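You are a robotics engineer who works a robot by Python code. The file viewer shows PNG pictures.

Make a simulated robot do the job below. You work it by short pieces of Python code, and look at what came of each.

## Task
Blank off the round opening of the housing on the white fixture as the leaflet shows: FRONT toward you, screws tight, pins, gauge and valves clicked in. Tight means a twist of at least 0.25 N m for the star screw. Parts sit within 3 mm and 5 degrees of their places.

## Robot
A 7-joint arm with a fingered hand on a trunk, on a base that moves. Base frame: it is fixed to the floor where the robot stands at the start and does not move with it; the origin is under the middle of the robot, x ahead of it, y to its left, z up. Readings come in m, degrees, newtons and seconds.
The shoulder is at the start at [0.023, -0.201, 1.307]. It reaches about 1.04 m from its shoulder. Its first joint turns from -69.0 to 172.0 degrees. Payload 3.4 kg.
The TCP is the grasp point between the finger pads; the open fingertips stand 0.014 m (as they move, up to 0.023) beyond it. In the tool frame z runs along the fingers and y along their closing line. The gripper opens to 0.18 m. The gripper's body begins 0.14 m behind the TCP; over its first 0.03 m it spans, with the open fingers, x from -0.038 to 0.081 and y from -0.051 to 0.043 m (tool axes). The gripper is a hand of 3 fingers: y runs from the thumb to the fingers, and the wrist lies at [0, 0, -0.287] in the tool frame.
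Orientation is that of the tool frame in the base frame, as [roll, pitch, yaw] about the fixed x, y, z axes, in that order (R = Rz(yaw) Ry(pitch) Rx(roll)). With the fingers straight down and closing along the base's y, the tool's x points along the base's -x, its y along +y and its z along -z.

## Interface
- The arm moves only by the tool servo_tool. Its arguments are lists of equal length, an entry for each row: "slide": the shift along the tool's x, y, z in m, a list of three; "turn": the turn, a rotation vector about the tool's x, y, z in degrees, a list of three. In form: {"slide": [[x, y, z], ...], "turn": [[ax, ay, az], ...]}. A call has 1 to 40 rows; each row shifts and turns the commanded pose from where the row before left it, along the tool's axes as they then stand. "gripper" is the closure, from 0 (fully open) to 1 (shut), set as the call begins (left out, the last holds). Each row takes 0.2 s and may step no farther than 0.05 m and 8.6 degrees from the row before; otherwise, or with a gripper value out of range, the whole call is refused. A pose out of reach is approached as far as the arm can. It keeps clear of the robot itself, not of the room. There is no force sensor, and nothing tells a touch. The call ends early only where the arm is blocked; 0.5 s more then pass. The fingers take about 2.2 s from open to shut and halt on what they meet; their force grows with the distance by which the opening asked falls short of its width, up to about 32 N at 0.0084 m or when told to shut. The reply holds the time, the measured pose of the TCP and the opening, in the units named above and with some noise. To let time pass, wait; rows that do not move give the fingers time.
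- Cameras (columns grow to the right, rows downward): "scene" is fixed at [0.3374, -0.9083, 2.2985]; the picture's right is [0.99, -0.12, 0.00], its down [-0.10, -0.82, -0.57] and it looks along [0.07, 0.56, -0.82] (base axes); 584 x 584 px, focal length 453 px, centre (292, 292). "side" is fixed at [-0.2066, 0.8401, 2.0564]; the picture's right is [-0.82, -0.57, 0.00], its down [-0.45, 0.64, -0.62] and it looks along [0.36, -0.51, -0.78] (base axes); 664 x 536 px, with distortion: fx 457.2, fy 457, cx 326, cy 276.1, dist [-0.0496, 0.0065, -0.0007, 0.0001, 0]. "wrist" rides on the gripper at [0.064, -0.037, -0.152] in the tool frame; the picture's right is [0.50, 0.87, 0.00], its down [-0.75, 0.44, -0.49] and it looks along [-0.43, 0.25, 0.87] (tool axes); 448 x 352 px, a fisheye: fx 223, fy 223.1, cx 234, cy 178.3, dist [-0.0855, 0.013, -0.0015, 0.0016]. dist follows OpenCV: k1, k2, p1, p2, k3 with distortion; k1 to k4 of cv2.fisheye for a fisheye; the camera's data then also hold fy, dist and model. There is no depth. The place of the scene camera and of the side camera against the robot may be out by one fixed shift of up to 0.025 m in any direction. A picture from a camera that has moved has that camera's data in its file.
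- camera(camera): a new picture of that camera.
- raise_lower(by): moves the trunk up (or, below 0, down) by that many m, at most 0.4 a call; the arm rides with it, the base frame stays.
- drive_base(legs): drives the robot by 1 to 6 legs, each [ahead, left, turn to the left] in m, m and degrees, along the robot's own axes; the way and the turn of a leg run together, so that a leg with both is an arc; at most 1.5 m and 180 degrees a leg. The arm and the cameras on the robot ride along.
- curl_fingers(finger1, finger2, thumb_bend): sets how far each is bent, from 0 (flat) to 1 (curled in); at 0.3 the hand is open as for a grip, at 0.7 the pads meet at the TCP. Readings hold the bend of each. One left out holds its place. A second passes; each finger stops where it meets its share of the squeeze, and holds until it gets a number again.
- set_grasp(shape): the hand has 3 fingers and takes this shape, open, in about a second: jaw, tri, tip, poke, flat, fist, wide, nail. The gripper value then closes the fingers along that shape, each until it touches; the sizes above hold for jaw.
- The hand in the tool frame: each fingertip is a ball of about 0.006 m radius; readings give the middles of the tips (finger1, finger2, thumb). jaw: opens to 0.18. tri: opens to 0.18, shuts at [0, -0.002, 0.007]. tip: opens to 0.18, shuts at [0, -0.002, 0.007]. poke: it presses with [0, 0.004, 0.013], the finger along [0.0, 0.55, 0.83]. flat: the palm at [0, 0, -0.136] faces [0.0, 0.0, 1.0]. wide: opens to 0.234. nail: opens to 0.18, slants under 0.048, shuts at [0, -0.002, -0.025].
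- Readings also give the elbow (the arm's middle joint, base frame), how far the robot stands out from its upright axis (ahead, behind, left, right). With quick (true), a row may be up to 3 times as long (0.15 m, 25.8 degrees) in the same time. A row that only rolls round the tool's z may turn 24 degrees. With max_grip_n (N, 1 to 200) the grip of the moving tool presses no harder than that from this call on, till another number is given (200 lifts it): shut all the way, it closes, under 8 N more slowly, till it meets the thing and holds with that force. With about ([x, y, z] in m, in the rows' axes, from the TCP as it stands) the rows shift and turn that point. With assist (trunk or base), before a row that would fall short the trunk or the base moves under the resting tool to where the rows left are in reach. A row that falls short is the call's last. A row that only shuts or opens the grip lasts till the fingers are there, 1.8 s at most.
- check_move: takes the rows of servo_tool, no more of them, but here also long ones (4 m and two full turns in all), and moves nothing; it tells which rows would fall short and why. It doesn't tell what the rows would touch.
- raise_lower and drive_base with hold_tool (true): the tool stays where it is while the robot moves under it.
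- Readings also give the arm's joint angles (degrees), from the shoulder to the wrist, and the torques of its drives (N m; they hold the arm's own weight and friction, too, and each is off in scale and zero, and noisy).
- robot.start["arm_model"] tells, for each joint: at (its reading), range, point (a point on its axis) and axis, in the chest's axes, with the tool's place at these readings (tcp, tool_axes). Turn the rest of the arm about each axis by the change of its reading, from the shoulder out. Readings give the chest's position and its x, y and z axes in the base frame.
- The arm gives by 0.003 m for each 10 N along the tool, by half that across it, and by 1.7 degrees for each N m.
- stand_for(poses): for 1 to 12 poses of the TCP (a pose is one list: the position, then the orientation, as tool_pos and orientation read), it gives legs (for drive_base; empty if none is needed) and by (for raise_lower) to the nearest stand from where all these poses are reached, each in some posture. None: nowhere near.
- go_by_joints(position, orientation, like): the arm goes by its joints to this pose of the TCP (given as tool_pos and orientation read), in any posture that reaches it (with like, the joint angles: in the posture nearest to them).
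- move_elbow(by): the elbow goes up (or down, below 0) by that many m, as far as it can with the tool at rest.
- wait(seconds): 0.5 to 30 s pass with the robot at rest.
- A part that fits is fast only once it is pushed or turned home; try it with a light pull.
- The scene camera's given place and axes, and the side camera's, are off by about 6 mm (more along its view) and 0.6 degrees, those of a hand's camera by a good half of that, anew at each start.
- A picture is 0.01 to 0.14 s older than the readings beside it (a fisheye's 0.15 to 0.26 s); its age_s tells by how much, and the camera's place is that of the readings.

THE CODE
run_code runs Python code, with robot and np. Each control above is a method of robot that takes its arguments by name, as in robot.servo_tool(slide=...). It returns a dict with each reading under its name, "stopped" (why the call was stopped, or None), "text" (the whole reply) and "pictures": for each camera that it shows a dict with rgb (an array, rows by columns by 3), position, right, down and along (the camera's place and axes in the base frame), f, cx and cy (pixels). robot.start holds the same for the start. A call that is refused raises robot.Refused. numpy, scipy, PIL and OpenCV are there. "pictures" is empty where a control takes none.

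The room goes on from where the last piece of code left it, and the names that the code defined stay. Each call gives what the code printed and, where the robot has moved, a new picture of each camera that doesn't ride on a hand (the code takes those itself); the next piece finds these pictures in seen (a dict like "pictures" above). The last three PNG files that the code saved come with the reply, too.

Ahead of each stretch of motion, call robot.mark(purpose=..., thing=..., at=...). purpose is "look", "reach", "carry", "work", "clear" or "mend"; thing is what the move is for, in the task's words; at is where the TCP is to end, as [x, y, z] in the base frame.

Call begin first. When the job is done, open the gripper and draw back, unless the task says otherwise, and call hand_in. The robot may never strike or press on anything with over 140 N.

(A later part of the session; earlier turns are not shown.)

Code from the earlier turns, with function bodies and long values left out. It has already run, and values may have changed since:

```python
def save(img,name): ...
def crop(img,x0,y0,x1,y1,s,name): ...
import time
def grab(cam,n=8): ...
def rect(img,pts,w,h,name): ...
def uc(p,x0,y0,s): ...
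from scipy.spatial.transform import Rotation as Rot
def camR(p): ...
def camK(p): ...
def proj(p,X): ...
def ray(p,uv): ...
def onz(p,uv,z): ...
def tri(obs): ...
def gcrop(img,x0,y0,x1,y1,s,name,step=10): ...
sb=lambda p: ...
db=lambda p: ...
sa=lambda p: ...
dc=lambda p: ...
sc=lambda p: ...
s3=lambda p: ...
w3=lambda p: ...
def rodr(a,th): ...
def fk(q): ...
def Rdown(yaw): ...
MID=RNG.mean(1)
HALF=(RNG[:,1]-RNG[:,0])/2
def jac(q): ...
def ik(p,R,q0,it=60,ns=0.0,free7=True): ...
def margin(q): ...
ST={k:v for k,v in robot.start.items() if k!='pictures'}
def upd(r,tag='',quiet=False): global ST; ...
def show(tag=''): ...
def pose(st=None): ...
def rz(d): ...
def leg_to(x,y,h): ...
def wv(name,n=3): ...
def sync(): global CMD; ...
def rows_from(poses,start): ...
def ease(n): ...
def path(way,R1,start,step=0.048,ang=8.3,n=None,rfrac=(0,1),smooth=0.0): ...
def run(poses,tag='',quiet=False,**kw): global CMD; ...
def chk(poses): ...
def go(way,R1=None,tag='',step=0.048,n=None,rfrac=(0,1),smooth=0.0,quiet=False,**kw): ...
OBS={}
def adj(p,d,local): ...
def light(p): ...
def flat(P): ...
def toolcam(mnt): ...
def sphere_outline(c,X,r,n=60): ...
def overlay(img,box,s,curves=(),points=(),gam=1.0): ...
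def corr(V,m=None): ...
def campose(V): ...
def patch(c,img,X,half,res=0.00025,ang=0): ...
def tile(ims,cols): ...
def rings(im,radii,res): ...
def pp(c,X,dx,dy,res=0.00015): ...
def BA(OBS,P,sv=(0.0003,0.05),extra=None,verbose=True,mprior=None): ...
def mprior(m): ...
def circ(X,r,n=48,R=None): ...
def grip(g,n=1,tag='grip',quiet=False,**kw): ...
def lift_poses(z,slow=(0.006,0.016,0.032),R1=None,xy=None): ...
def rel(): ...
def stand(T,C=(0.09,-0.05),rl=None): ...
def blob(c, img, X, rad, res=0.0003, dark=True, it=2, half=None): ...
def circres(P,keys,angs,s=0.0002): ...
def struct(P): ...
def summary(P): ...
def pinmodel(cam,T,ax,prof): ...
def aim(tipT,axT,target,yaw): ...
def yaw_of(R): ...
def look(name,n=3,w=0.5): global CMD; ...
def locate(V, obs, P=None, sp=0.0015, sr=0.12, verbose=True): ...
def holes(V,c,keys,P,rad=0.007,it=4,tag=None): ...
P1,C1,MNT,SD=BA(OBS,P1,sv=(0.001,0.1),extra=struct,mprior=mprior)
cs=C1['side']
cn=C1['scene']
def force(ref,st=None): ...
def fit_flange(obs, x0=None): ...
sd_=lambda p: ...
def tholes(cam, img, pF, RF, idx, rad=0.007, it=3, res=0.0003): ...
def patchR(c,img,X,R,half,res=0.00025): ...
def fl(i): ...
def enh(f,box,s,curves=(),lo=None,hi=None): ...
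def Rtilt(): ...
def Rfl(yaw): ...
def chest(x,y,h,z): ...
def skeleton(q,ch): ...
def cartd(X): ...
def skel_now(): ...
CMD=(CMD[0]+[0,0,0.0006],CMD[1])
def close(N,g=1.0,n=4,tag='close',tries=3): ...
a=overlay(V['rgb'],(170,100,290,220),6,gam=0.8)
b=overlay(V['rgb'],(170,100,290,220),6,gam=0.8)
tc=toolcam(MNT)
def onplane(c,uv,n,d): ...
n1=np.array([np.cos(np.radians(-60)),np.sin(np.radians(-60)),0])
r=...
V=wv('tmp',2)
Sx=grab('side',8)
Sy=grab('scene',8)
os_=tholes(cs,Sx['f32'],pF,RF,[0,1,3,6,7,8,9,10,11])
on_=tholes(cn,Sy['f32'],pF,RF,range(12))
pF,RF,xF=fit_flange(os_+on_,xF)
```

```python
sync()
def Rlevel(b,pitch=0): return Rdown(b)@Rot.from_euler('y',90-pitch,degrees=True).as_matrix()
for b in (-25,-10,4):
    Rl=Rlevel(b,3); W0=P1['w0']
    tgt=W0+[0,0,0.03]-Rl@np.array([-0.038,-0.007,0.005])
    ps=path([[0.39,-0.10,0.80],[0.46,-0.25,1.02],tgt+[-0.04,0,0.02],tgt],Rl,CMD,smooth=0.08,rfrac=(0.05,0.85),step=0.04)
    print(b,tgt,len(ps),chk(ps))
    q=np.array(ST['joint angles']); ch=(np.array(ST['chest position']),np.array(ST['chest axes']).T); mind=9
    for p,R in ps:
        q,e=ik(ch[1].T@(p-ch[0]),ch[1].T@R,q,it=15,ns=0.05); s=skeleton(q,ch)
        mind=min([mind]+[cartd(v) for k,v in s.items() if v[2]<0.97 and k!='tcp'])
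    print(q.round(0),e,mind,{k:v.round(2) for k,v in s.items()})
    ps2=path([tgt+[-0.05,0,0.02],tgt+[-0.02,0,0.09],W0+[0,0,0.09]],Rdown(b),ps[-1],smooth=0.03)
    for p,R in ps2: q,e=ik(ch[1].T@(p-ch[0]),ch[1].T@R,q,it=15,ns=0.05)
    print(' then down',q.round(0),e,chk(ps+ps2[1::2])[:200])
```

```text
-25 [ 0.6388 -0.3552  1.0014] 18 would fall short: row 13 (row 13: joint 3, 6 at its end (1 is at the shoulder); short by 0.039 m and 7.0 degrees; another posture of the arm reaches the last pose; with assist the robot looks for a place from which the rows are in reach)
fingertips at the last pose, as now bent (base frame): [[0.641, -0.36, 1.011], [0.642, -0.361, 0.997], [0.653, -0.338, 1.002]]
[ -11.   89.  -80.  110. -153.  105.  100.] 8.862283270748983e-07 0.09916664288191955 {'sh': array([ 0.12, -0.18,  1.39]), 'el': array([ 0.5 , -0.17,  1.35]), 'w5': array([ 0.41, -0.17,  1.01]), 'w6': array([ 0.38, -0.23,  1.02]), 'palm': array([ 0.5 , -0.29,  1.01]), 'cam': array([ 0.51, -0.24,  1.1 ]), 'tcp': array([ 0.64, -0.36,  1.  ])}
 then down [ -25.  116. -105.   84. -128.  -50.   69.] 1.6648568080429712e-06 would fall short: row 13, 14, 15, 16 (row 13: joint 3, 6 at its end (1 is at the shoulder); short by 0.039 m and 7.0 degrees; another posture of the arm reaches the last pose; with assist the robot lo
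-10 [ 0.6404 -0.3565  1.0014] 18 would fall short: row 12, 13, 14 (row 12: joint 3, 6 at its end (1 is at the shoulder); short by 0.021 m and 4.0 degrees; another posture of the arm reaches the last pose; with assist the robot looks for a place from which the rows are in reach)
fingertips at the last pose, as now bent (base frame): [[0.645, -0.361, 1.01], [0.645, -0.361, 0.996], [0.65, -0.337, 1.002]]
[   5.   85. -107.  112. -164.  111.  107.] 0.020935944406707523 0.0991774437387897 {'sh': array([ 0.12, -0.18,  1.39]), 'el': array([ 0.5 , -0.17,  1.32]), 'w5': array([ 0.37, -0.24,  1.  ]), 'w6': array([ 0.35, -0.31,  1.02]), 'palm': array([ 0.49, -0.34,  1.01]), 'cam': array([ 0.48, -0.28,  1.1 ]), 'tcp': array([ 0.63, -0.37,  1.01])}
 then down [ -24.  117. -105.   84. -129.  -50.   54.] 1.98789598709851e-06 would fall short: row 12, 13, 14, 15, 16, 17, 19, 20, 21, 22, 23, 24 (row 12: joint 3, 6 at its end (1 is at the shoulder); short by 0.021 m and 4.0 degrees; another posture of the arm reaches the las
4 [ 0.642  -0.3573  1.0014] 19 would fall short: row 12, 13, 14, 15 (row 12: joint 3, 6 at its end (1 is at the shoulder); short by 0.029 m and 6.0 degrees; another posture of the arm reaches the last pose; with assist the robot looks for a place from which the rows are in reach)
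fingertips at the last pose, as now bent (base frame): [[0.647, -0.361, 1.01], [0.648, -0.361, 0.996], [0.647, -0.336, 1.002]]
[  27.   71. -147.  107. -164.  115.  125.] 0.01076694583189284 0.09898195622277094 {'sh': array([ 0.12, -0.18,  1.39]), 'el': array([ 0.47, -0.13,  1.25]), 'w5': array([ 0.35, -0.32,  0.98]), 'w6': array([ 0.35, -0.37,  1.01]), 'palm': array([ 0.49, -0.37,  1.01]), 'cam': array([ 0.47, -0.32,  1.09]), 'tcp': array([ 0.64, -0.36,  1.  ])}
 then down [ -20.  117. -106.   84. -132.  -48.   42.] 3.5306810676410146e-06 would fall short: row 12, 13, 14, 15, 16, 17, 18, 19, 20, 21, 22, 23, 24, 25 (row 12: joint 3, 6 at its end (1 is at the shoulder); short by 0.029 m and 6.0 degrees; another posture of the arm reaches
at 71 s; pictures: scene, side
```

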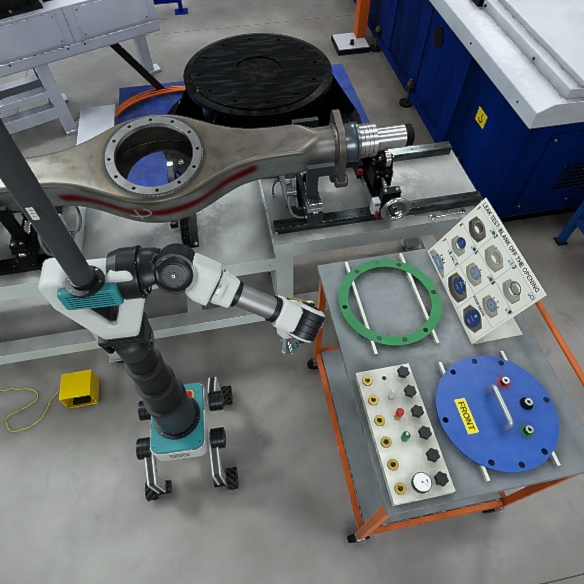

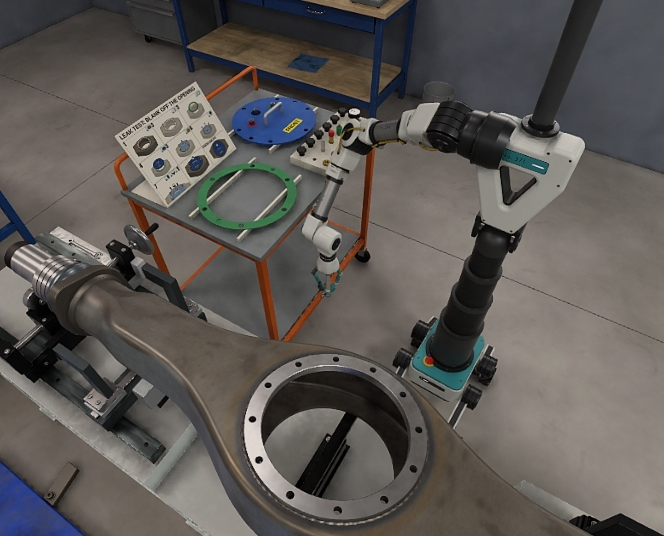

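```python
def follow(q,ch,ps,ns=0.05):
    m=999; emax=0; Q=[]
    for p,R in ps:
        q,e=ik(ch[1].T@(p-ch[0]),ch[1].T@R,q,it=8,ns=ns); m=min(m,margin(q),172-abs(q[6])); emax=max(emax,e); Q.append(q)
    return q,m,emax,np.array(Q)
qn=np.array(ST['joint angles']); pc,Rc_,_,_=fk(qn); res_=[]
for h in (0,15,30,45):
  for (x,y) in [(-0.1,-0.1),(-0.1,-0.25),(0.0,-0.05),(0,-0.2),(-0.15,-0.05)]:
    ch=chest(x,y,h,1.387); st=(ch[0]+ch[1]@pc,ch[1]@Rc_)
    for b in (4,25):
        Rl=Rlevel(b,3); tgt=W0+[0,0,0.01]-Rl@np.array([-0.038,-0.007,0.005])
        ps=path([[0.42,(st[0][1]+tgt[1])/2,0.85],tgt+[-0.12,0,0.04],tgt],Rl,st,smooth=0.08,rfrac=(0.0,0.85))
        q,m,e,Q=follow(qn,ch,ps)
        ps2=path([tgt+[-0.05,0,0.02],tgt+[-0.02,0,0.10],W0+[0,0,0.09]],Rdown(b),ps[-1],smooth=0.03)
        q2,m2,e2_,Q2=follow(q,ch,ps2)
        res_.append((min(m,m2),h,x,y,b,st[0].round(2),q.round(0),q2.round(0),round(max(e,e2_),4),np.abs(np.vstack([Q,Q2])[:,5]).min().round(0)))
for r_ in sorted(res_,key=lambda r:-r[0])[:12]: print(r_)
```

```text
(np.float64(11.48047228207949), 15, 0, -0.2, 25, array([ 0.28, -0.65,  0.62]), array([-17.,  19.,   1.,  98., -33.,  10., 141.]), array([ 59.,  50., -59.,  99.,  72., -99., 122.]), np.float64(0.0), np.float64(2.0))
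(np.float64(10.796452931183325), 15, -0.1, -0.25, 25, array([ 0.18, -0.7 ,  0.62]), array([  0.,  18.,  -6.,  83., -36.,   8., 144.]), array([ 73.,  35., -72.,  69.,  75., -92., 112.]), np.float64(0.0), np.float64(0.0))
(np.float64(1.7063245199159098), 0, 0, -0.2, 25, array([ 0.15, -0.71,  0.62]), array([ -3.,  20., -15.,  89., -44.,  12., 151.]), array([ 79.,  32., -85.,  86.,  81., -88., 119.]), np.float64(0.0), np.float64(4.0))
(np.float64(0.0), 0, -0.1, -0.1, 4, array([ 0.05, -0.61,  0.62]), array([  93.,   11., -147.,   96., -164.,   82.,   77.]), array([  87.,   18., -112.,   20.,  -69.,   80.,  -93.]), np.float64(0.1658), np.float64(27.0))
(np.float64(0.0), 0, -0.1, -0.25, 4, array([ 0.05, -0.76,  0.62]), array([  90.,   -2., -147.,   88., -164.,   83.,   70.]), array([  86.,    4., -111.,   14.,  -70.,   81.,  -84.]), np.float64(0.0996), np.float64(34.0))
(np.float64(0.0), 0, 0.0, -0.05, 4, array([ 0.15, -0.56,  0.62]), array([  95.,   12., -147.,  115., -164.,   96.,   82.]), array([  94.,   42., -113.,   61.,  -77.,   74.,  -77.]), np.float64(0.2337), np.float64(36.0))
(np.float64(0.0), 0, 0, -0.2, 4, array([ 0.15, -0.71,  0.62]), array([  92.,   -1., -147.,  107., -164.,   99.,   76.]), array([  96.,   28., -116.,   63.,  -74.,   72.,  -63.]), np.float64(0.1479), np.float64(38.0))
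(np.float64(0.0), 0, -0.15, -0.05, 4, array([ 0.  , -0.56,  0.62]), array([  91.,   15., -147.,   87., -164.,   74.,   79.]), array([  93.,    3., -147.,    2., -164.,  -94.,   85.]), np.float64(0.5991), np.float64(2.0))
(np.float64(0.0), 15, -0.1, -0.1, 4, array([ 0.18, -0.55,  0.62]), array([  94.,   30., -147.,  106., -164.,   90.,   75.]), array([  90.,   47., -107.,   46.,  -78.,   78.,  -81.]), np.float64(0.1678), np.float64(41.0))
(np.float64(0.0), 15, -0.1, -0.25, 4, array([ 0.18, -0.7 ,  0.62]), array([  91.,   14., -147.,   98., -164.,   91.,   71.]), array([  91.,   33., -110.,   45.,  -75.,   77.,  -69.]), np.float64(0.1015), np.float64(42.0))
(np.float64(0.0), 15, 0.0, -0.05, 4, array([ 0.28, -0.5 ,  0.62]), array([  96.,   30., -147.,  123., -164.,  104.,   81.]), array([  90.,   66., -103.,   74.,  -86.,   78.,  -71.]), np.float64(0.2452), np.float64(41.0))
(np.float64(0.0), 15, 0, -0.2, 4, array([ 0.28, -0.65,  0.62]), array([  91.,   14., -147.,  115., -164.,  107.,   78.]), array([  95.,   51., -111.,   76.,  -82.,   74.,  -55.]), np.float64(0.1766), np.float64(41.0))
at 71 s; pictures: none, as the robot has not moved
```

```python
qstd=np.array([10.5,100.1,-36.6,94.1,-81.1,63.9,0])
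res_=[]
t0=time.time()
for h in (10,30,50,70,90):
  for (a,l) in [(0.35,-0.6),(0.2,-0.7),(0.3,-0.75),(0.1,-0.8),(0.45,-0.68),(0.25,-0.82)]:
    C=W0[:2]-(rz(h)@[a,l,0])[:2]
    if C[1]>-0.03 or C[0]>0.18: continue
    ch=chest(C[0],C[1],h,1.387)
    for b in (-40,-15,4,25):
        Rl=Rlevel(b,3); tgt=W0+[0,0,0.0]-Rl@np.array([-0.038,-0.007,0.005])
        q0=qstd.copy(); q0[6]=80-(b-h+180)
        q0[6]=(q0[6]+180)%360-180
        qd,e=ik(ch[1].T@(W0+[0,0,0.09]-ch[0]),ch[1].T@Rdown(b),q0,it=25,ns=0.05)
        if e>1e-3: continue
        ps2=path([tgt+[-0.02,0,0.10],tgt+[-0.05,0,0.02],tgt],Rl,(W0+[0,0,0.09],Rdown(b)),smooth=0.03)
        q2,m2,e2_,Q2=follow(qd,ch,ps2)
        res_.append((round(m2),h,C.round(2),b,qd.round(0),q2.round(0),round(e2_,4),np.abs(Q2[:,5]).min().round(0),np.abs(np.diff(Q2,axis=0)).max().round(0)))
print(time.time()-t0)
for r_ in sorted([r for r in res_ if r[6]<0.003],key=lambda r:-min(r[0],r[7]))[:14]: print(r_)
```

```text
4.890993118286133
(15, 50, array([-0.12, -0.1 ]), 4, array([ 13., 103., -52.,  67., -60.,  63., -82.]), array([-20.,  86., -64.,  90., -45., -86., -97.]), np.float64(0.0), np.float64(12.0), np.float64(34.0))
(14, 70, array([-0.16, -0.38]), 25, array([ 13., 103., -52.,  67., -60.,  63., -83.]), array([-22.,  86., -63.,  90., -46., -85., -96.]), np.float64(0.0), np.float64(12.0), np.float64(35.0))
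(10, 70, array([-0.21, -0.3 ]), 4, array([ 17., 102., -61.,  54., -52.,  65., -77.]), array([ -38.,   83.,  -40.,   90.,  -28.,  -86., -103.]), np.float64(0.0001), np.float64(14.0), np.float64(43.0))
(9, 90, array([-0.18, -0.6 ]), 25, array([ 17., 102., -61.,  54., -52.,  65., -78.]), array([ -40.,   83.,  -39.,   90.,  -29.,  -86., -102.]), np.float64(0.0001), np.float64(15.0), np.float64(43.0))
(13, 70, array([-0.08, -0.3 ]), 25, array([ 25., 118., -76.,  89., -53.,  48., -85.]), array([  -8.,   86.,  -93.,   98.,  -46., -102.,  -90.]), np.float64(0.0), np.float64(4.0), np.float64(27.0))
(12, 50, array([-0.02, -0.05]), 4, array([ 25., 118., -76.,  89., -53.,  48., -84.]), array([  -6.,   86.,  -94.,   98.,  -45., -103.,  -91.]), np.float64(0.0), np.float64(3.0), np.float64(28.0))
(13, 70, array([-0.14, -0.17]), 4, array([ 35., 117., -95.,  73., -41.,  52., -88.]), array([  -5.,   87., -100.,   96.,  -24., -101.,  -80.]), np.float64(0.0), np.float64(3.0), np.float64(25.0))
(14, 90, array([-0.16, -0.45]), 25, array([ 35., 117., -95.,  73., -41.,  52., -89.]), array([  -6.,   87.,  -99.,   95.,  -25., -101.,  -79.]), np.float64(0.0), np.float64(3.0), np.float64(25.0))
(3, 90, array([-0.04, -0.8 ]), -15, array([  36.,   74.,  -27.,   58., -106.,   91.,   -9.]), array([  67.,   43., -112.,   56., -150.,  109.,   45.]), np.float64(0.0), np.float64(91.0), np.float64(10.0))
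(11, 70, array([-0.14, -0.17]), -15, array([ 35., 117., -95.,  73., -41.,  52., -69.]), array([ -34.,   86.,  -57.,  102.,   -8., -103.,  -92.]), np.float64(0.0), np.float64(2.0), np.float64(30.0))
(2, 70, array([-0.15, -0.54]), -40, array([  36.,   74.,  -27.,   58., -106.,   91.,   -4.]), array([  67.,   40., -113.,   47., -147.,  108.,   43.]), np.float64(0.0), np.float64(92.0), np.float64(10.0))
(9, 90, array([-0.16, -0.45]), 4, array([ 35., 117., -95.,  73., -41.,  52., -68.]), array([ -38.,   85.,  -51.,  103.,   -7., -103.,  -93.]), np.float64(0.0001), np.float64(2.0), np.float64(30.0))
(24, 70, array([-0.21, -0.3 ]), 25, array([ 17., 102., -61.,  54., -52.,  65., -98.]), array([  14.,   87., -108.,   80.,  -45.,  -84.,  -81.]), np.float64(0.0), np.float64(0.0), np.float64(17.0))
at 71 s; pictures: none, as the robot has not moved
```

```python
rng=np.random.default_rng(0)
def sols(p,R,ch,n=40):
    out=[]
    for i in range(n):
        q0=MID+HALF*rng.uniform(-0.8,0.8,7); q,e=ik(ch[1].T@(p-ch[0]),ch[1].T@R,q0,it=30)
        q[6]=(q[6]+180)%360-180
        if e<1e-4 and margin(q)>12 and abs(q[6])<160: out.append(q)
    return out
res_=[]; t0=time.time()
for (x,y,h) in [(-0.05,-0.12,30),(-0.1,-0.15,45),(-0.12,-0.2,60),(-0.05,-0.2,15)]:
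    ch=chest(x,y,h,1.387)
    for b in (-15,4,25):
        Rl=Rlevel(b,3); tgt=W0+[0,0,0.02]-Rl@np.array([-0.038,-0.007,0.005])
        qd,e=ik(ch[1].T@(W0+[0,0,0.09]-ch[0]),ch[1].T@Rdown(h+200),qstd,it=40,ns=0.05)
        for q in sols(tgt,Rl,ch):
            if abs(q[5])<22: continue
            res_.append((round(np.abs(q-qn).max()+np.abs(q-qd)[:6].max()),(x,y,h),b,q.round(0),qd.round(0)))
print(time.time()-t0)
for r_ in sorted(res_,key=lambda r:r[0])[:14]: print(r_)
```

```text
6.168810129165649
(157, (-0.1, -0.15, 45), 25, array([-26.,  12.,  43.,  89., -45.,  25., 159.]), array([ 10.,  92., -25.,  72., -83.,  76.,  51.]))
(286, (-0.05, -0.12, 30), 25, array([  45.,   -5.,  119.,   91., -138.,  102.,  156.]), array([  39.,   71.,  -33.,   75., -106.,   93.,   66.]))
(311, (-0.12, -0.2, 60), 25, array([-31.,  91., -66.,  89., -55., -92., -84.]), array([ 14., 112., -64.,  77., -50.,  53.,  28.]))
(311, (-0.12, -0.2, 60), 25, array([   8.,   91., -105.,   89.,  -55.,  -91.,  -84.]), array([ 14., 112., -64.,  77., -50.,  53.,  28.]))
(313, (-0.05, -0.12, 30), 25, array([ -40.,   70.,   -6.,   88., -103.,  -44.,  -94.]), array([  39.,   71.,  -33.,   75., -106.,   93.,   66.]))
(319, (-0.05, -0.2, 15), 25, array([   7.,   59.,  -43.,   87., -102.,  -29., -108.]), array([  62.,   42.,  -49.,   64., -117.,   99.,   83.]))
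(321, (-0.1, -0.15, 45), 4, array([ 57.,  -4., 122., 115.,  43., -84., -12.]), array([ 10.,  92., -25.,  72., -83.,  76.,  51.]))
(323, (-0.1, -0.15, 45), 4, array([ 65.,   3., 129., 114.,  37., -91., -19.]), array([ 10.,  92., -25.,  72., -83.,  76.,  51.]))
(330, (-0.12, -0.2, 60), 4, array([  43.,   88., -132.,  102.,  -33.,  -97.,  -98.]), array([ 14., 112., -64.,  77., -50.,  53.,  28.]))
(330, (-0.12, -0.2, 60), 4, array([  5.,  89., -94., 102., -34., -97., -98.]), array([ 14., 112., -64.,  77., -50.,  53.,  28.]))
(330, (-0.12, -0.2, 60), 4, array([  2.,  89., -90., 102., -34., -97., -99.]), array([ 14., 112., -64.,  77., -50.,  53.,  28.]))
(332, (-0.05, -0.12, 30), 25, array([ -4.,  83., -59.,  87., -86., -60., -96.]), array([  39.,   71.,  -33.,   75., -106.,   93.,   66.]))
(333, (-0.05, -0.12, 30), 25, array([  5.,  84., -69.,  87., -85., -61., -96.]), array([  39.,   71.,  -33.,   75., -106.,   93.,   66.]))
(334, (-0.05, -0.2, 15), 25, array([  31.,   65.,  -77.,   87.,  -87.,  -43., -110.]), array([  62.,   42.,  -49.,   64., -117.,   99.,   83.]))
at 71 s; pictures: none, as the robot has not moved
```

```python
robot.mark(purpose='mend',thing='first guide pin: stand it upright on the tray to grip it anew',at=[0.642,-0.355,0.966])
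r=upd(robot.drive_base(legs=[leg_to(-0.12,-0.2,60)]),'drive'); sync()
ps=path([[0.40,-0.33,0.90],[0.50,-0.38,1.08]],Rdown(-20),CMD,smooth=0.1); print(len(ps),chk(ps))
r=run(ps,'up')
def chnow(): return (np.array(ST['chest position']),np.array(ST['chest axes']).T)
ch=chnow(); qn=np.array(ST['joint angles'])
Rl=Rlevel(22,3); footT=np.array([-0.038,-0.007,0.005]); tgt=W0+[0,0,0.05]-Rl@footT-Rl[:,2]*0.05
for q0 in ([-10,91,-85,89,-55,-92,-84],[10,91,-105,89,-55,-92,-84],[-30,91,-65,89,-55,-92,-84]):
    q,e=ik(ch[1].T@(tgt-ch[0]),ch[1].T@Rl,q0); print(q.round(0),e)
    print(np.array([skeleton(qn+(q-qn)*t,ch)['tcp'] for t in np.linspace(0,1,7)]).round(2).tolist())
V=wv('tmp',2); save(overlay(V['rgb'],(170,100,290,220),6,gam=0.8),'a.png')
```

```text
[drive] t=73.5 stop=None pos=[0.3934, -0.323, 0.6154] ori=[-179.8, 0.0, -115.8] w=0.0209 base=[-0.1233, -0.1998, 60.0]
    q=[-32.0, 57.5, -14.1, 77.9, -118.9, 39.7, 82.0] tau=[-1.04, 13.8, 3.81, 3.5, 0.12, 0.16, 0.22] chestz=1.3876
    tips=[[0.0079, 0.0047, 0.0043], [-0.0065, 0.0046, 0.0059], [0.0001, -0.0204, 0.0069]] bend=[0.69, 0.7, 0.63]
13 every row is in reach
fingertips at the last pose, as now bent (base frame): [[0.504, -0.387, 1.076], [0.49, -0.383, 1.075], [0.505, -0.361, 1.074]]
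[up] t=77.6 stop=None pos=[0.4998, -0.3815, 1.0814] ori=[-179.9, 0.3, -19.8] w=0.0209 base=[-0.1233, -0.1998, 60.0]
    q=[29.8, 133.5, -78.3, 108.7, -56.9, 47.0, -43.8] tau=[-2.02, 15.91, 4.9, -2.85, 0.25, 0.15, 0.2] chestz=1.3875
    tips=[[0.0079, 0.0047, 0.0043], [-0.0055, 0.0052, 0.0059], [0.0001, -0.0204, 0.0069]] bend=[0.69, 0.7, 0.63]
[ -14.   95.  -89.  101.  -52. -101.  -86.] 3.117765213778436e-12
[[0.49, -0.38, 1.09], [0.56, -0.34, 1.03], [0.61, -0.31, 0.99], [0.64, -0.3, 0.98], [0.65, -0.31, 0.97], [0.64, -0.34, 0.99], [0.6, -0.38, 1.02]]
[   7.   95. -108.  100.  -54.  -99.  -88.] 2.4155003860946825e-12
[[0.49, -0.38, 1.09], [0.56, -0.35, 1.03], [0.61, -0.33, 0.99], [0.64, -0.33, 0.97], [0.65, -0.34, 0.97], [0.64, -0.35, 0.99], [0.6, -0.38, 1.02]]
[ -35.   96.  -70.  101.  -50. -102.  -85.] 7.450319589445112e-12
[[0.49, -0.38, 1.09], [0.56, -0.33, 1.03], [0.61, -0.29, 1.0], [0.64, -0.28, 0.97], [0.65, -0.29, 0.97], [0.64, -0.32, 0.99], [0.6, -0.38, 1.02]]
at 78 s; pictures: scene, side, a.png
```

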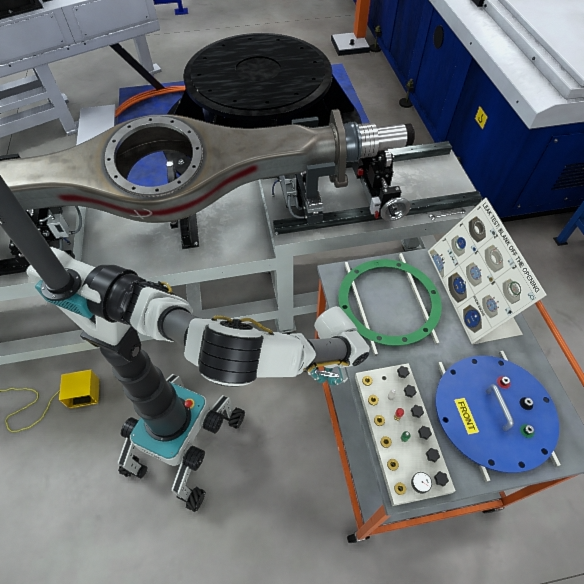

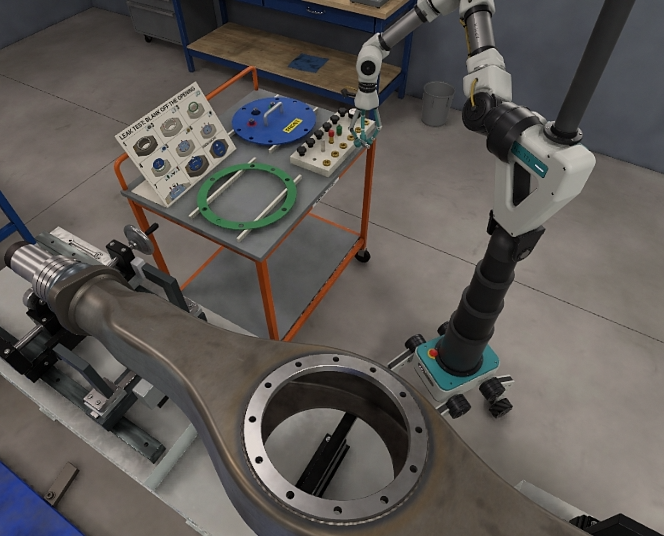

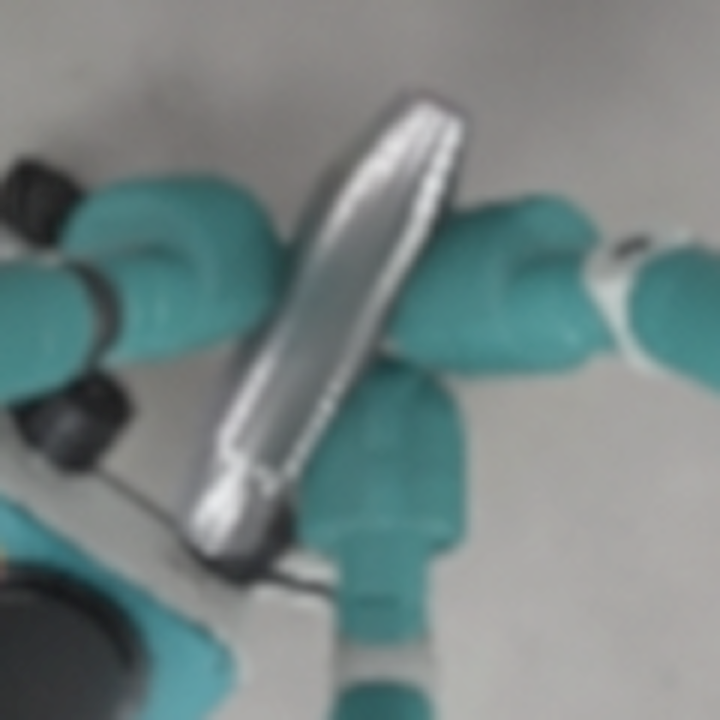

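```python
tgt=np.array([0.60,-0.375,1.11])
q,e=ik(ch[1].T@(tgt-ch[0]),ch[1].T@Rl,[10,95,-105,100,-54,-99,-88]); print(q.round(0),e)
print(np.array([skeleton(qn+(q-qn)*t,ch)['tcp'] for t in np.linspace(0,1,7)]).round(2).tolist())
def eul(R): return Rot.from_matrix(R).as_euler('xyz',degrees=True).tolist()
if margin(q)>8:
    r=upd(robot.go_by_joints(position=tgt.tolist(),orientation=eul(Rl),like=q.tolist()),'level')
    V=look('lvl_a'); print(CMD[0],CMD[1]); c=corr(V)
    save(overlay(V['rgb'],(0,0,448,352),3,[proj(c,circ(P1['w%d'%i],0.016)) for i in range(3)]),'a.png')
```

```text
[   7.  109. -107.  111.  -58.  -96.  -88.] 3.218294360934737e-11
[[0.49, -0.38, 1.09], [0.55, -0.35, 1.04], [0.59, -0.34, 1.02], [0.62, -0.33, 1.01], [0.63, -0.34, 1.03], [0.63, -0.35, 1.06], [0.6, -0.38, 1.11]]
[level] t=82.4 stop=None pos=[0.6014, -0.3739, 1.111] ori=[-178.5, -86.9, 20.7] w=0.0209 base=[-0.1233, -0.1997, 60.0]
    q=[7.5, 109.3, -107.2, 112.7, -58.0, -96.4, -88.3] tau=[-2.12, 18.18, -1.82, 0.38, -0.51, -1.15, 0.27] chestz=1.3878
    tips=[[0.0079, 0.0047, 0.0043], [-0.0055, 0.0052, 0.0059], [0.0001, -0.0204, 0.0069]] bend=[0.69, 0.7, 0.63]
[ 0.6014 -0.3742  1.1105] [[ 0.0493  0.3766  0.9251]
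 [ 0.0181 -0.9264  0.3762]
 [ 0.9986 -0.0017 -0.0525]]
at 83 s; pictures: scene, side, a.png
```

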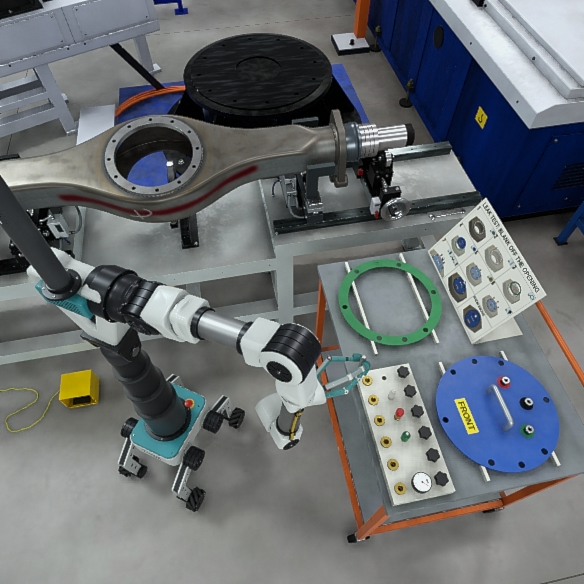

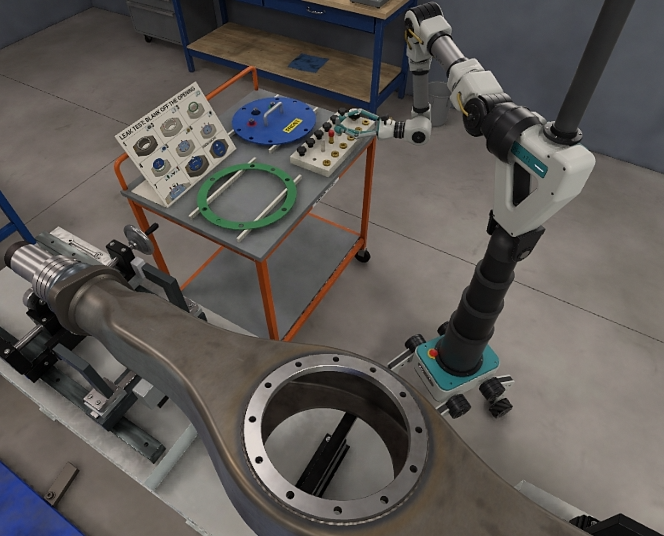

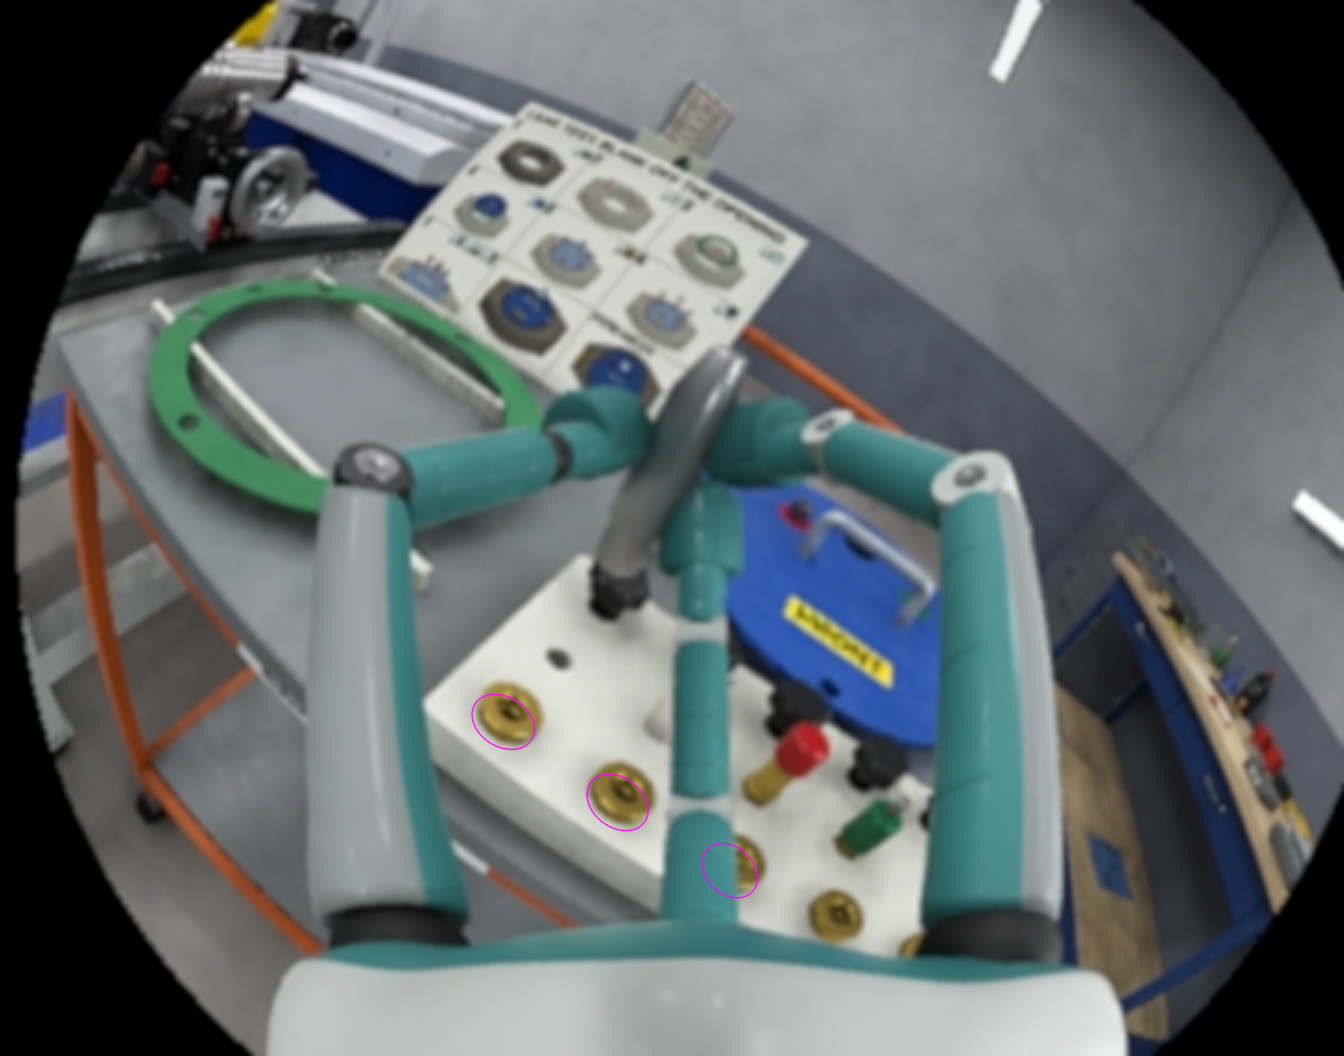

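```python
gcrop(V['rgb'],130,175,250,290,9,'a.png',5)
gcrop(V['rgb'],185,108,265,200,11,'b.png',5)
ims=[]
for k in ['g0','g1','g2','g3','g4','p0']:
    ims.append(rings(patch(c,V['f32'],P1[k],0.03,0.0002),[0.009],0.0002))
save(tile(ims,3),'c.png')
```

```text
at 83 s; pictures: a.png, b.png, c.png
```

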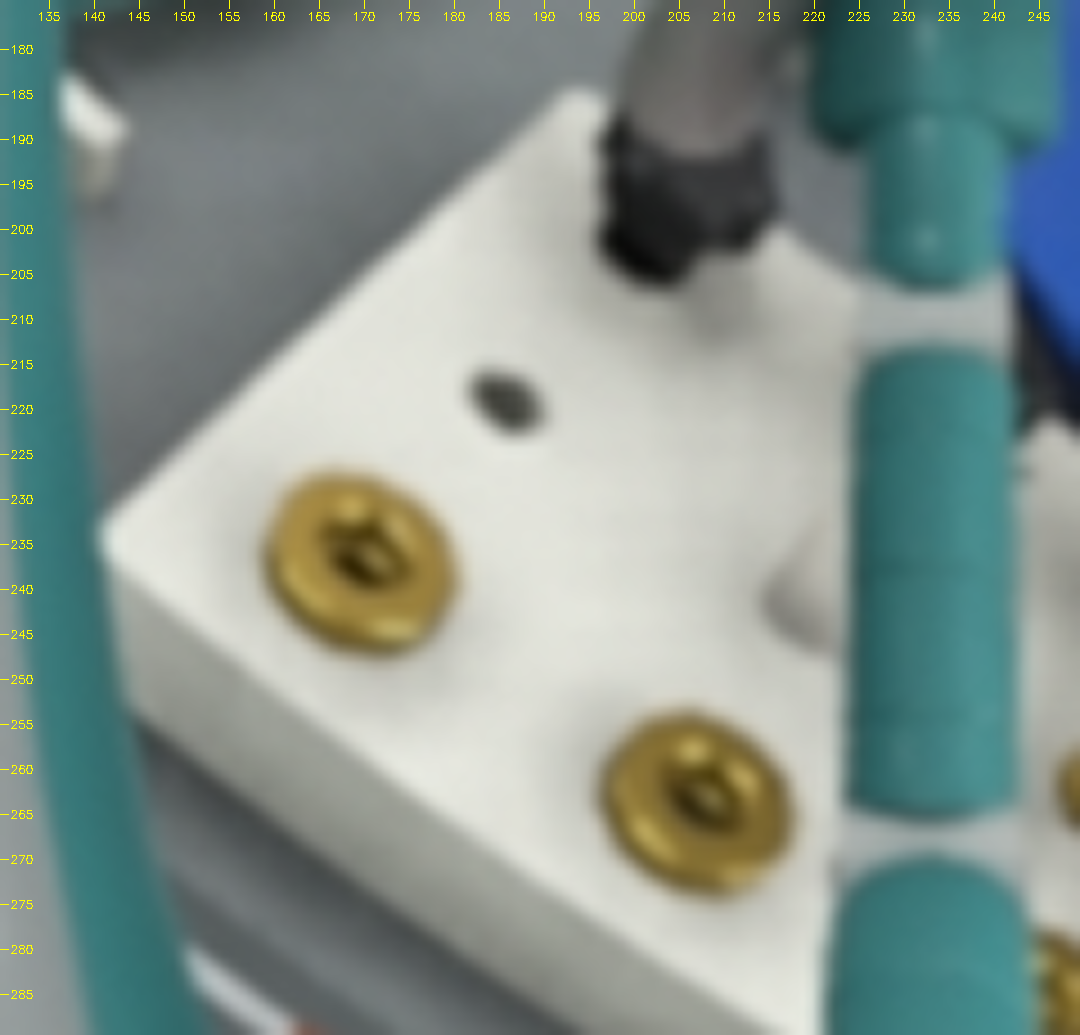

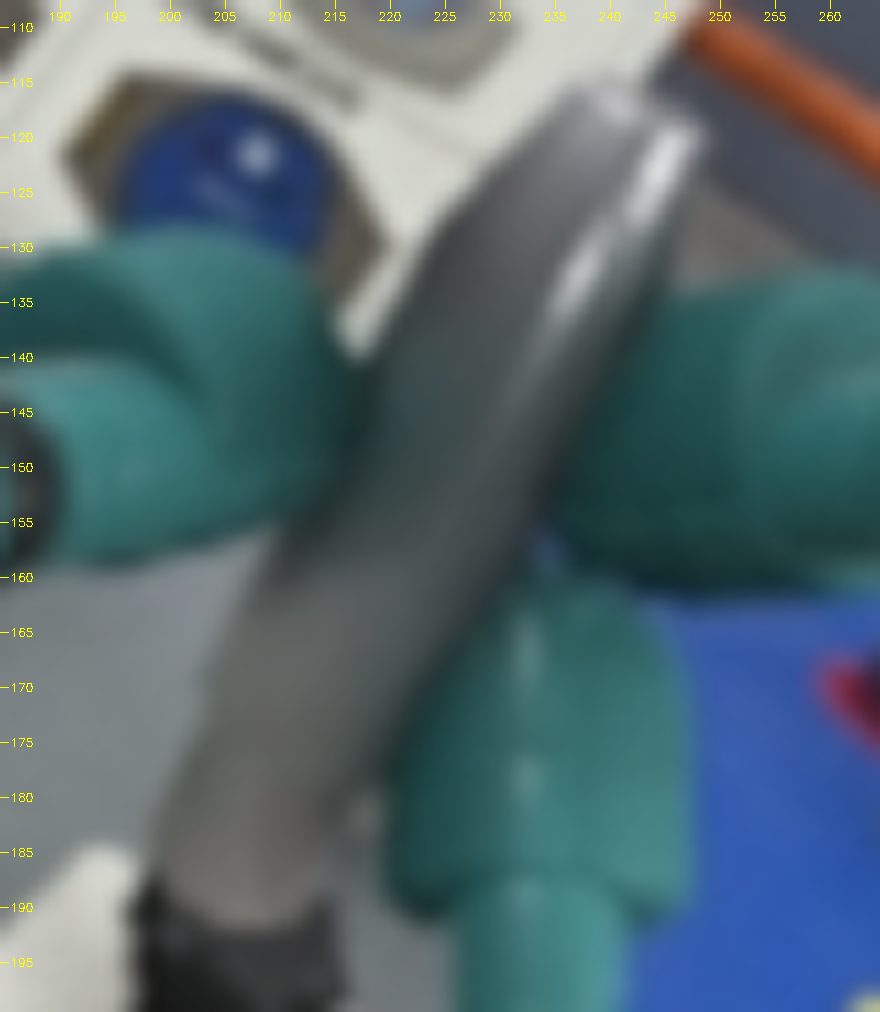

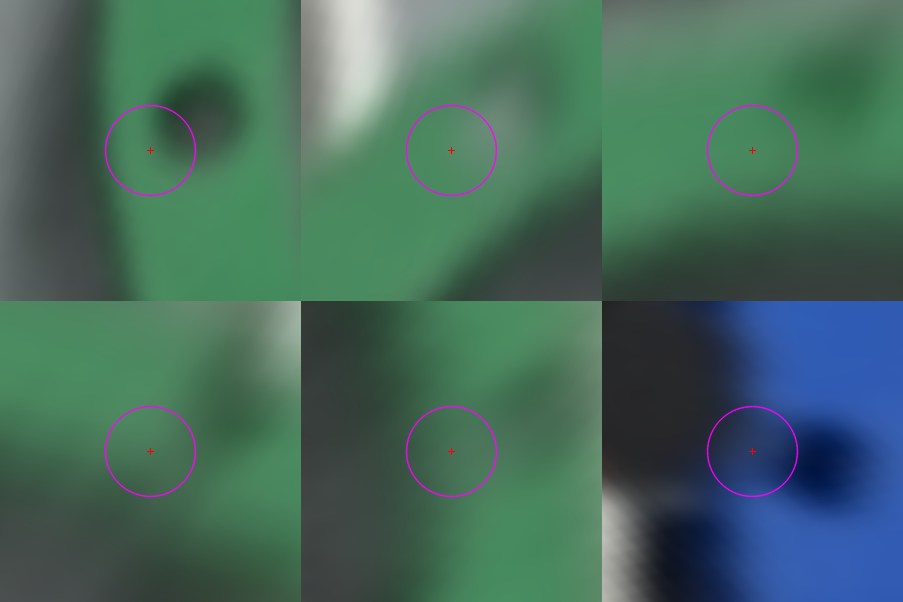

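```python
HT=np.array([P1['pin0top'][0],P1['pin0top'][1],P1['t0'][2]]); print(P1['pin0top'],P1['t0'],P1['t1'],P1['w0'])
obs=[(P1['g0'],pp(c,P1['g0'],50,-33,0.0002),0.4),(P1['g2'],pp(c,P1['g2'],82,-70,0.0002),0.5),(P1['p0'],pp(c,P1['p0'],72,15,0.0002),0.5),
 (P1['t0'],(140.5,234.3),0.7),(P1['t1'],(193.8,183.7),0.7),(HT,(185.9,219.3),0.5),(P1['w0'],(170.2,236.1),0.4),(P1['w1'],(207.7,262.6),0.4)]
c2,TP=locate(V,obs,sp=0.005,sr=1.0)
c2,TP=locate(V,obs,sp=0.0015,sr=1.0)
Sx=grab('side',8); Sy=grab('scene',8)
T=TP[0]+TP[1]@[0.034,-0.009,0.005]; ax=-TP[1][:,0]; prof=[(0,0.005),(0.014,0.008),(0.056,0.008),(0.072,0.006)]
u=proj(cs,TP[0])[0].astype(int); v=proj(cn,TP[0])[0].astype(int)
save(tile([overlay(Sx['rgb'],(u[0]-20,u[1]-20,u[0]+30,u[1]+20),16,cv,gam=0.7) for cv in (pinmodel(cs,T,ax,prof),())]+[overlay(Sy['rgb'],(v[0]-30,v[1]-20,v[0]+20,v[1]+20),16,cv,gam=0.8) for cv in (pinmodel(cn,T,ax,prof),())],2),'a.png'); print(u,v)
```

```text
[ 0.7013 -0.3467  0.9829] [ 0.6133 -0.3178  0.9262] [ 0.7944 -0.3037  0.9249] [ 0.6445 -0.3502  0.9331]
locate: d [-4.65 -0.39 -3.15] [-0.17  0.51  0.17] sd [1.27 0.79 1.39] err [0.16 0.15 0.48 1.08 0.03 0.47 0.18 0.36] -> tool [ 0.5968 -0.3746  1.1074] [-177.81  -86.46   20.11]
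locate: d [-3.8  -0.24 -2.23] [-0.23  0.85  0.15] sd [1.21 0.7  1.23] err [0.22 0.15 0.58 1.2  0.19 0.44 0.24 0.4 ] -> tool [ 0.5976 -0.3744  1.1083] [-176.91  -86.12   19.19]
[340 123] [360 365]
at 83 s; pictures: a.png
```

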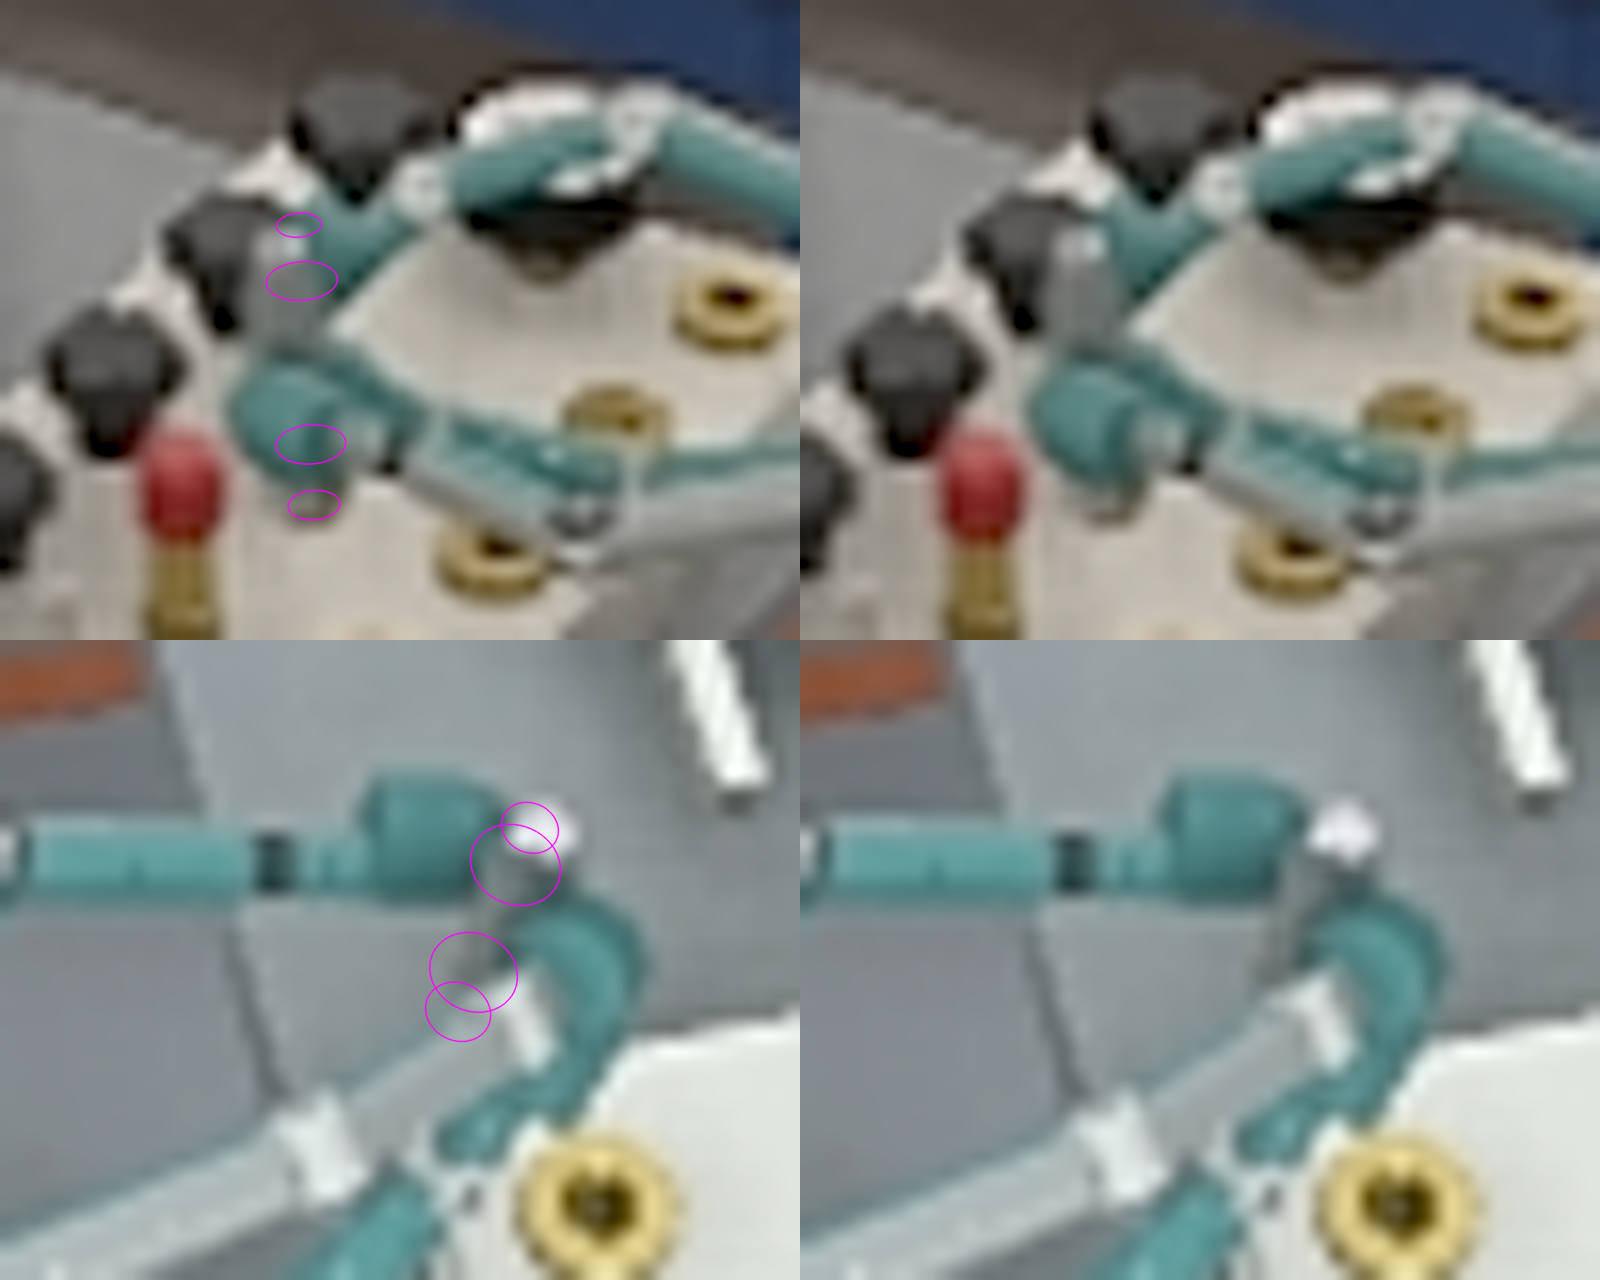

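```python
for k,o in zip(['g0','g2','p0','t0','t1',None,'w0','w1'],obs):
    if k: OBS[('lvl_a',k)]=(np.array(o[1],float),o[2])
P1,C1,MNT,SD=BA(OBS,P1,sv=(0.0009,0.1),extra=struct,mprior=mprior); summary(P1); print(mprior(MNT)); tc=toolcam(MNT); print(tc['position'])
cs=C1['side']; cn=C1['scene']
print(P1['pin0top'],P1['t0'],P1['t1'],P1['w0'],P1['s0'])
c=C1['lvl_a']; print('hole',onz(c,[(185.9,219.3)],P1['t0'][2]))
p,R=campose(V); c=corr(V)
T,e=tri([(c,(243.3,116.5)),(cs,uc((1082-800,240),320,103,16)),(cn,uc((1343-800,830-640),330,345,16))]); print('top',R.T@(T-p),e)
B,e=tri([(c,(206.5,187)),(cs,uc((1108-800,505),320,103,16))]); print('foot',R.T@(B-p),e, np.linalg.norm(T-B))
```

```text
scene [0.0046 0.0077 0.003 ] [-0.43    0.2648  0.1532]
side [0.0004 0.0159 0.0036] [ 0.1342 -0.205  -0.0675]
mount [ 0.0007  0.0037 -0.0087] [-0.0138  0.3856  0.1906] sd [0.0003 0.0007 0.0014] [0.0892 0.0728 0.0952]
f0_a rms 0.12 [] (array([ 1.31, -0.28,  0.41]), array([-0.07, -0.07, -0.02]))
f0_b rms 0.17 [] (array([-0.98, -0.  , -0.38]), array([-0.  ,  0.  , -0.06]))
lvl_a rms 0.23 [] (array([-0.56, -0.37, -0.51]), array([-0.06,  0.07,  0.03]))
pin0_a rms 0.23 [] (array([-0.55,  0.24,  0.65]), array([-0.02,  0.01,  0.02]))
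pin0_b rms 0.22 [] (array([ 0.08,  0.32, -0.63]), array([0.01, 0.03, 0.02]))
pin0_c2 rms 0.22 [] (array([ 0.26, -0.95, -0.51]), array([-0.04, -0.02,  0.04]))
start rms 0.37 [] (array([0.33, 0.16, 0.37]), array([ 0.01, -0.06,  0.  ]))
scene rms 0.18 [] 
side rms 0.19 [] 
flange -0.0273 0.5877 1.1636 R 0.1683 ang 4.13
gasket 0.795 -0.0446 0.9202 R 0.1683 ang 4.17
plate 1.0278 -0.4889 0.9221 R 0.1682 ang 4.13
[ 0.0245 -1.0701 -0.4879  0.2086]
[ 0.0651 -0.0367 -0.1614]
[ 0.7014 -0.3477  0.9878] [ 0.6138 -0.3191  0.9322] [ 0.7945 -0.3049  0.9303] [ 0.6446 -0.3511  0.938 ] [ 0.7615 -0.3435  0.9553]
hole [[ 0.6994 -0.3475  0.9322]]
top [ 0.0336 -0.0096  0.0049] [0.0012 0.001  0.0007]
foot [-0.0359 -0.0064  0.0028] [0.0018 0.0018] 0.06957359905483834
at 83 s; pictures: none, as the robot has not moved
```

```python
footT=np.array([-0.037,-0.0066,0.0035]); topT=np.array([0.0336,-0.0096,0.0049])
W0=P1['w0'].copy()
Rl=Rlevel(18,0.5)@Rot.from_euler('z',2.2,degrees=True).as_matrix(); print('pin axis',Rl@(topT-footT)/0.0706)
tgt=W0+[0,0,0.012]-Rl@footT
ps=path([tgt+[-0.003,0,0.04],tgt],Rl,CMD,step=0.03,smooth=0.03); print(chk(ps))
r=run(ps,'over washer'); V=look('lvl_b'); c=corr(V); print(CMD[0],tgt)
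Sx=grab('side',8); Sy=grab('scene',8)
def trio(V,c,TP,curves3,ctr,hw=(45,18,14),gam=0.75,Sx_=None,Sy_=None):
    out=[]
    for cam,img,h in((c,V['rgb'],hw[0]),(cs,(Sx_ or Sx)['rgb'],hw[1]),(cn,(Sy_ or Sy)['rgb'],hw[2])):
        u=proj(cam,ctr)[0].astype(int); x0=max(0,u[0]-h); y0=max(0,u[1]-h); s=max(1,int(600/(2*h)))
        out.append(overlay(img,(x0,y0,x0+2*h,y0+2*h),s,[(proj(cam,cv[0]),cv[1]) if isinstance(cv,tuple) else proj(cam,cv) for cv in curves3],gam=gam))
    return tile(out,3)
def pin3(T,ax,prof=prof):
    Rr=Rot.align_vectors([ax],[[0,0,1]])[0].as_matrix(); return [circ(T+ax*d,r,R=Rr) for d,r in prof]
T=CMD[0]+CMD[1]@topT; ax=CMD[1]@(footT-topT); ax/=np.linalg.norm(ax)
G_=(0,255,0)
save(np.vstack([trio(V,c,CMD,pin3(T,ax)+[(circ(W0,0.007),G_),(circ(W0,0.016),G_)],W0+[0,0,0.035],hw=(55,18,16)),trio(V,c,CMD,[],W0+[0,0,0.035],hw=(55,18,16))]),'a.png')
```

```text
pin axis [0.0259 0.0127 1.0007]
every row is in reach
fingertips at the last pose, as now bent (base frame): [[0.649, -0.364, 0.994], [0.65, -0.364, 0.981], [0.643, -0.34, 0.987]]
[over washer] t=84.5 stop=None pos=[0.6435, -0.361, 0.9848] ori=[-105.0, -88.0, -56.8] w=0.0209 base=[-0.1233, -0.1997, 60.0]
    q=[9.1, 88.9, -104.4, 92.9, -47.9, -96.4, -87.7] tau=[0.22, 18.71, -0.74, 0.77, -0.35, -1.16, 0.18] chestz=1.3878
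    tips=[[0.0079, 0.0047, 0.0043], [-0.0055, 0.0052, 0.0059], [0.0001, -0.0204, 0.0069]] bend=[0.69, 0.7, 0.63]
[ 0.6439 -0.3598  0.9862] [ 0.644  -0.3597  0.9867]
at 85 s; pictures: scene, side, a.png
```

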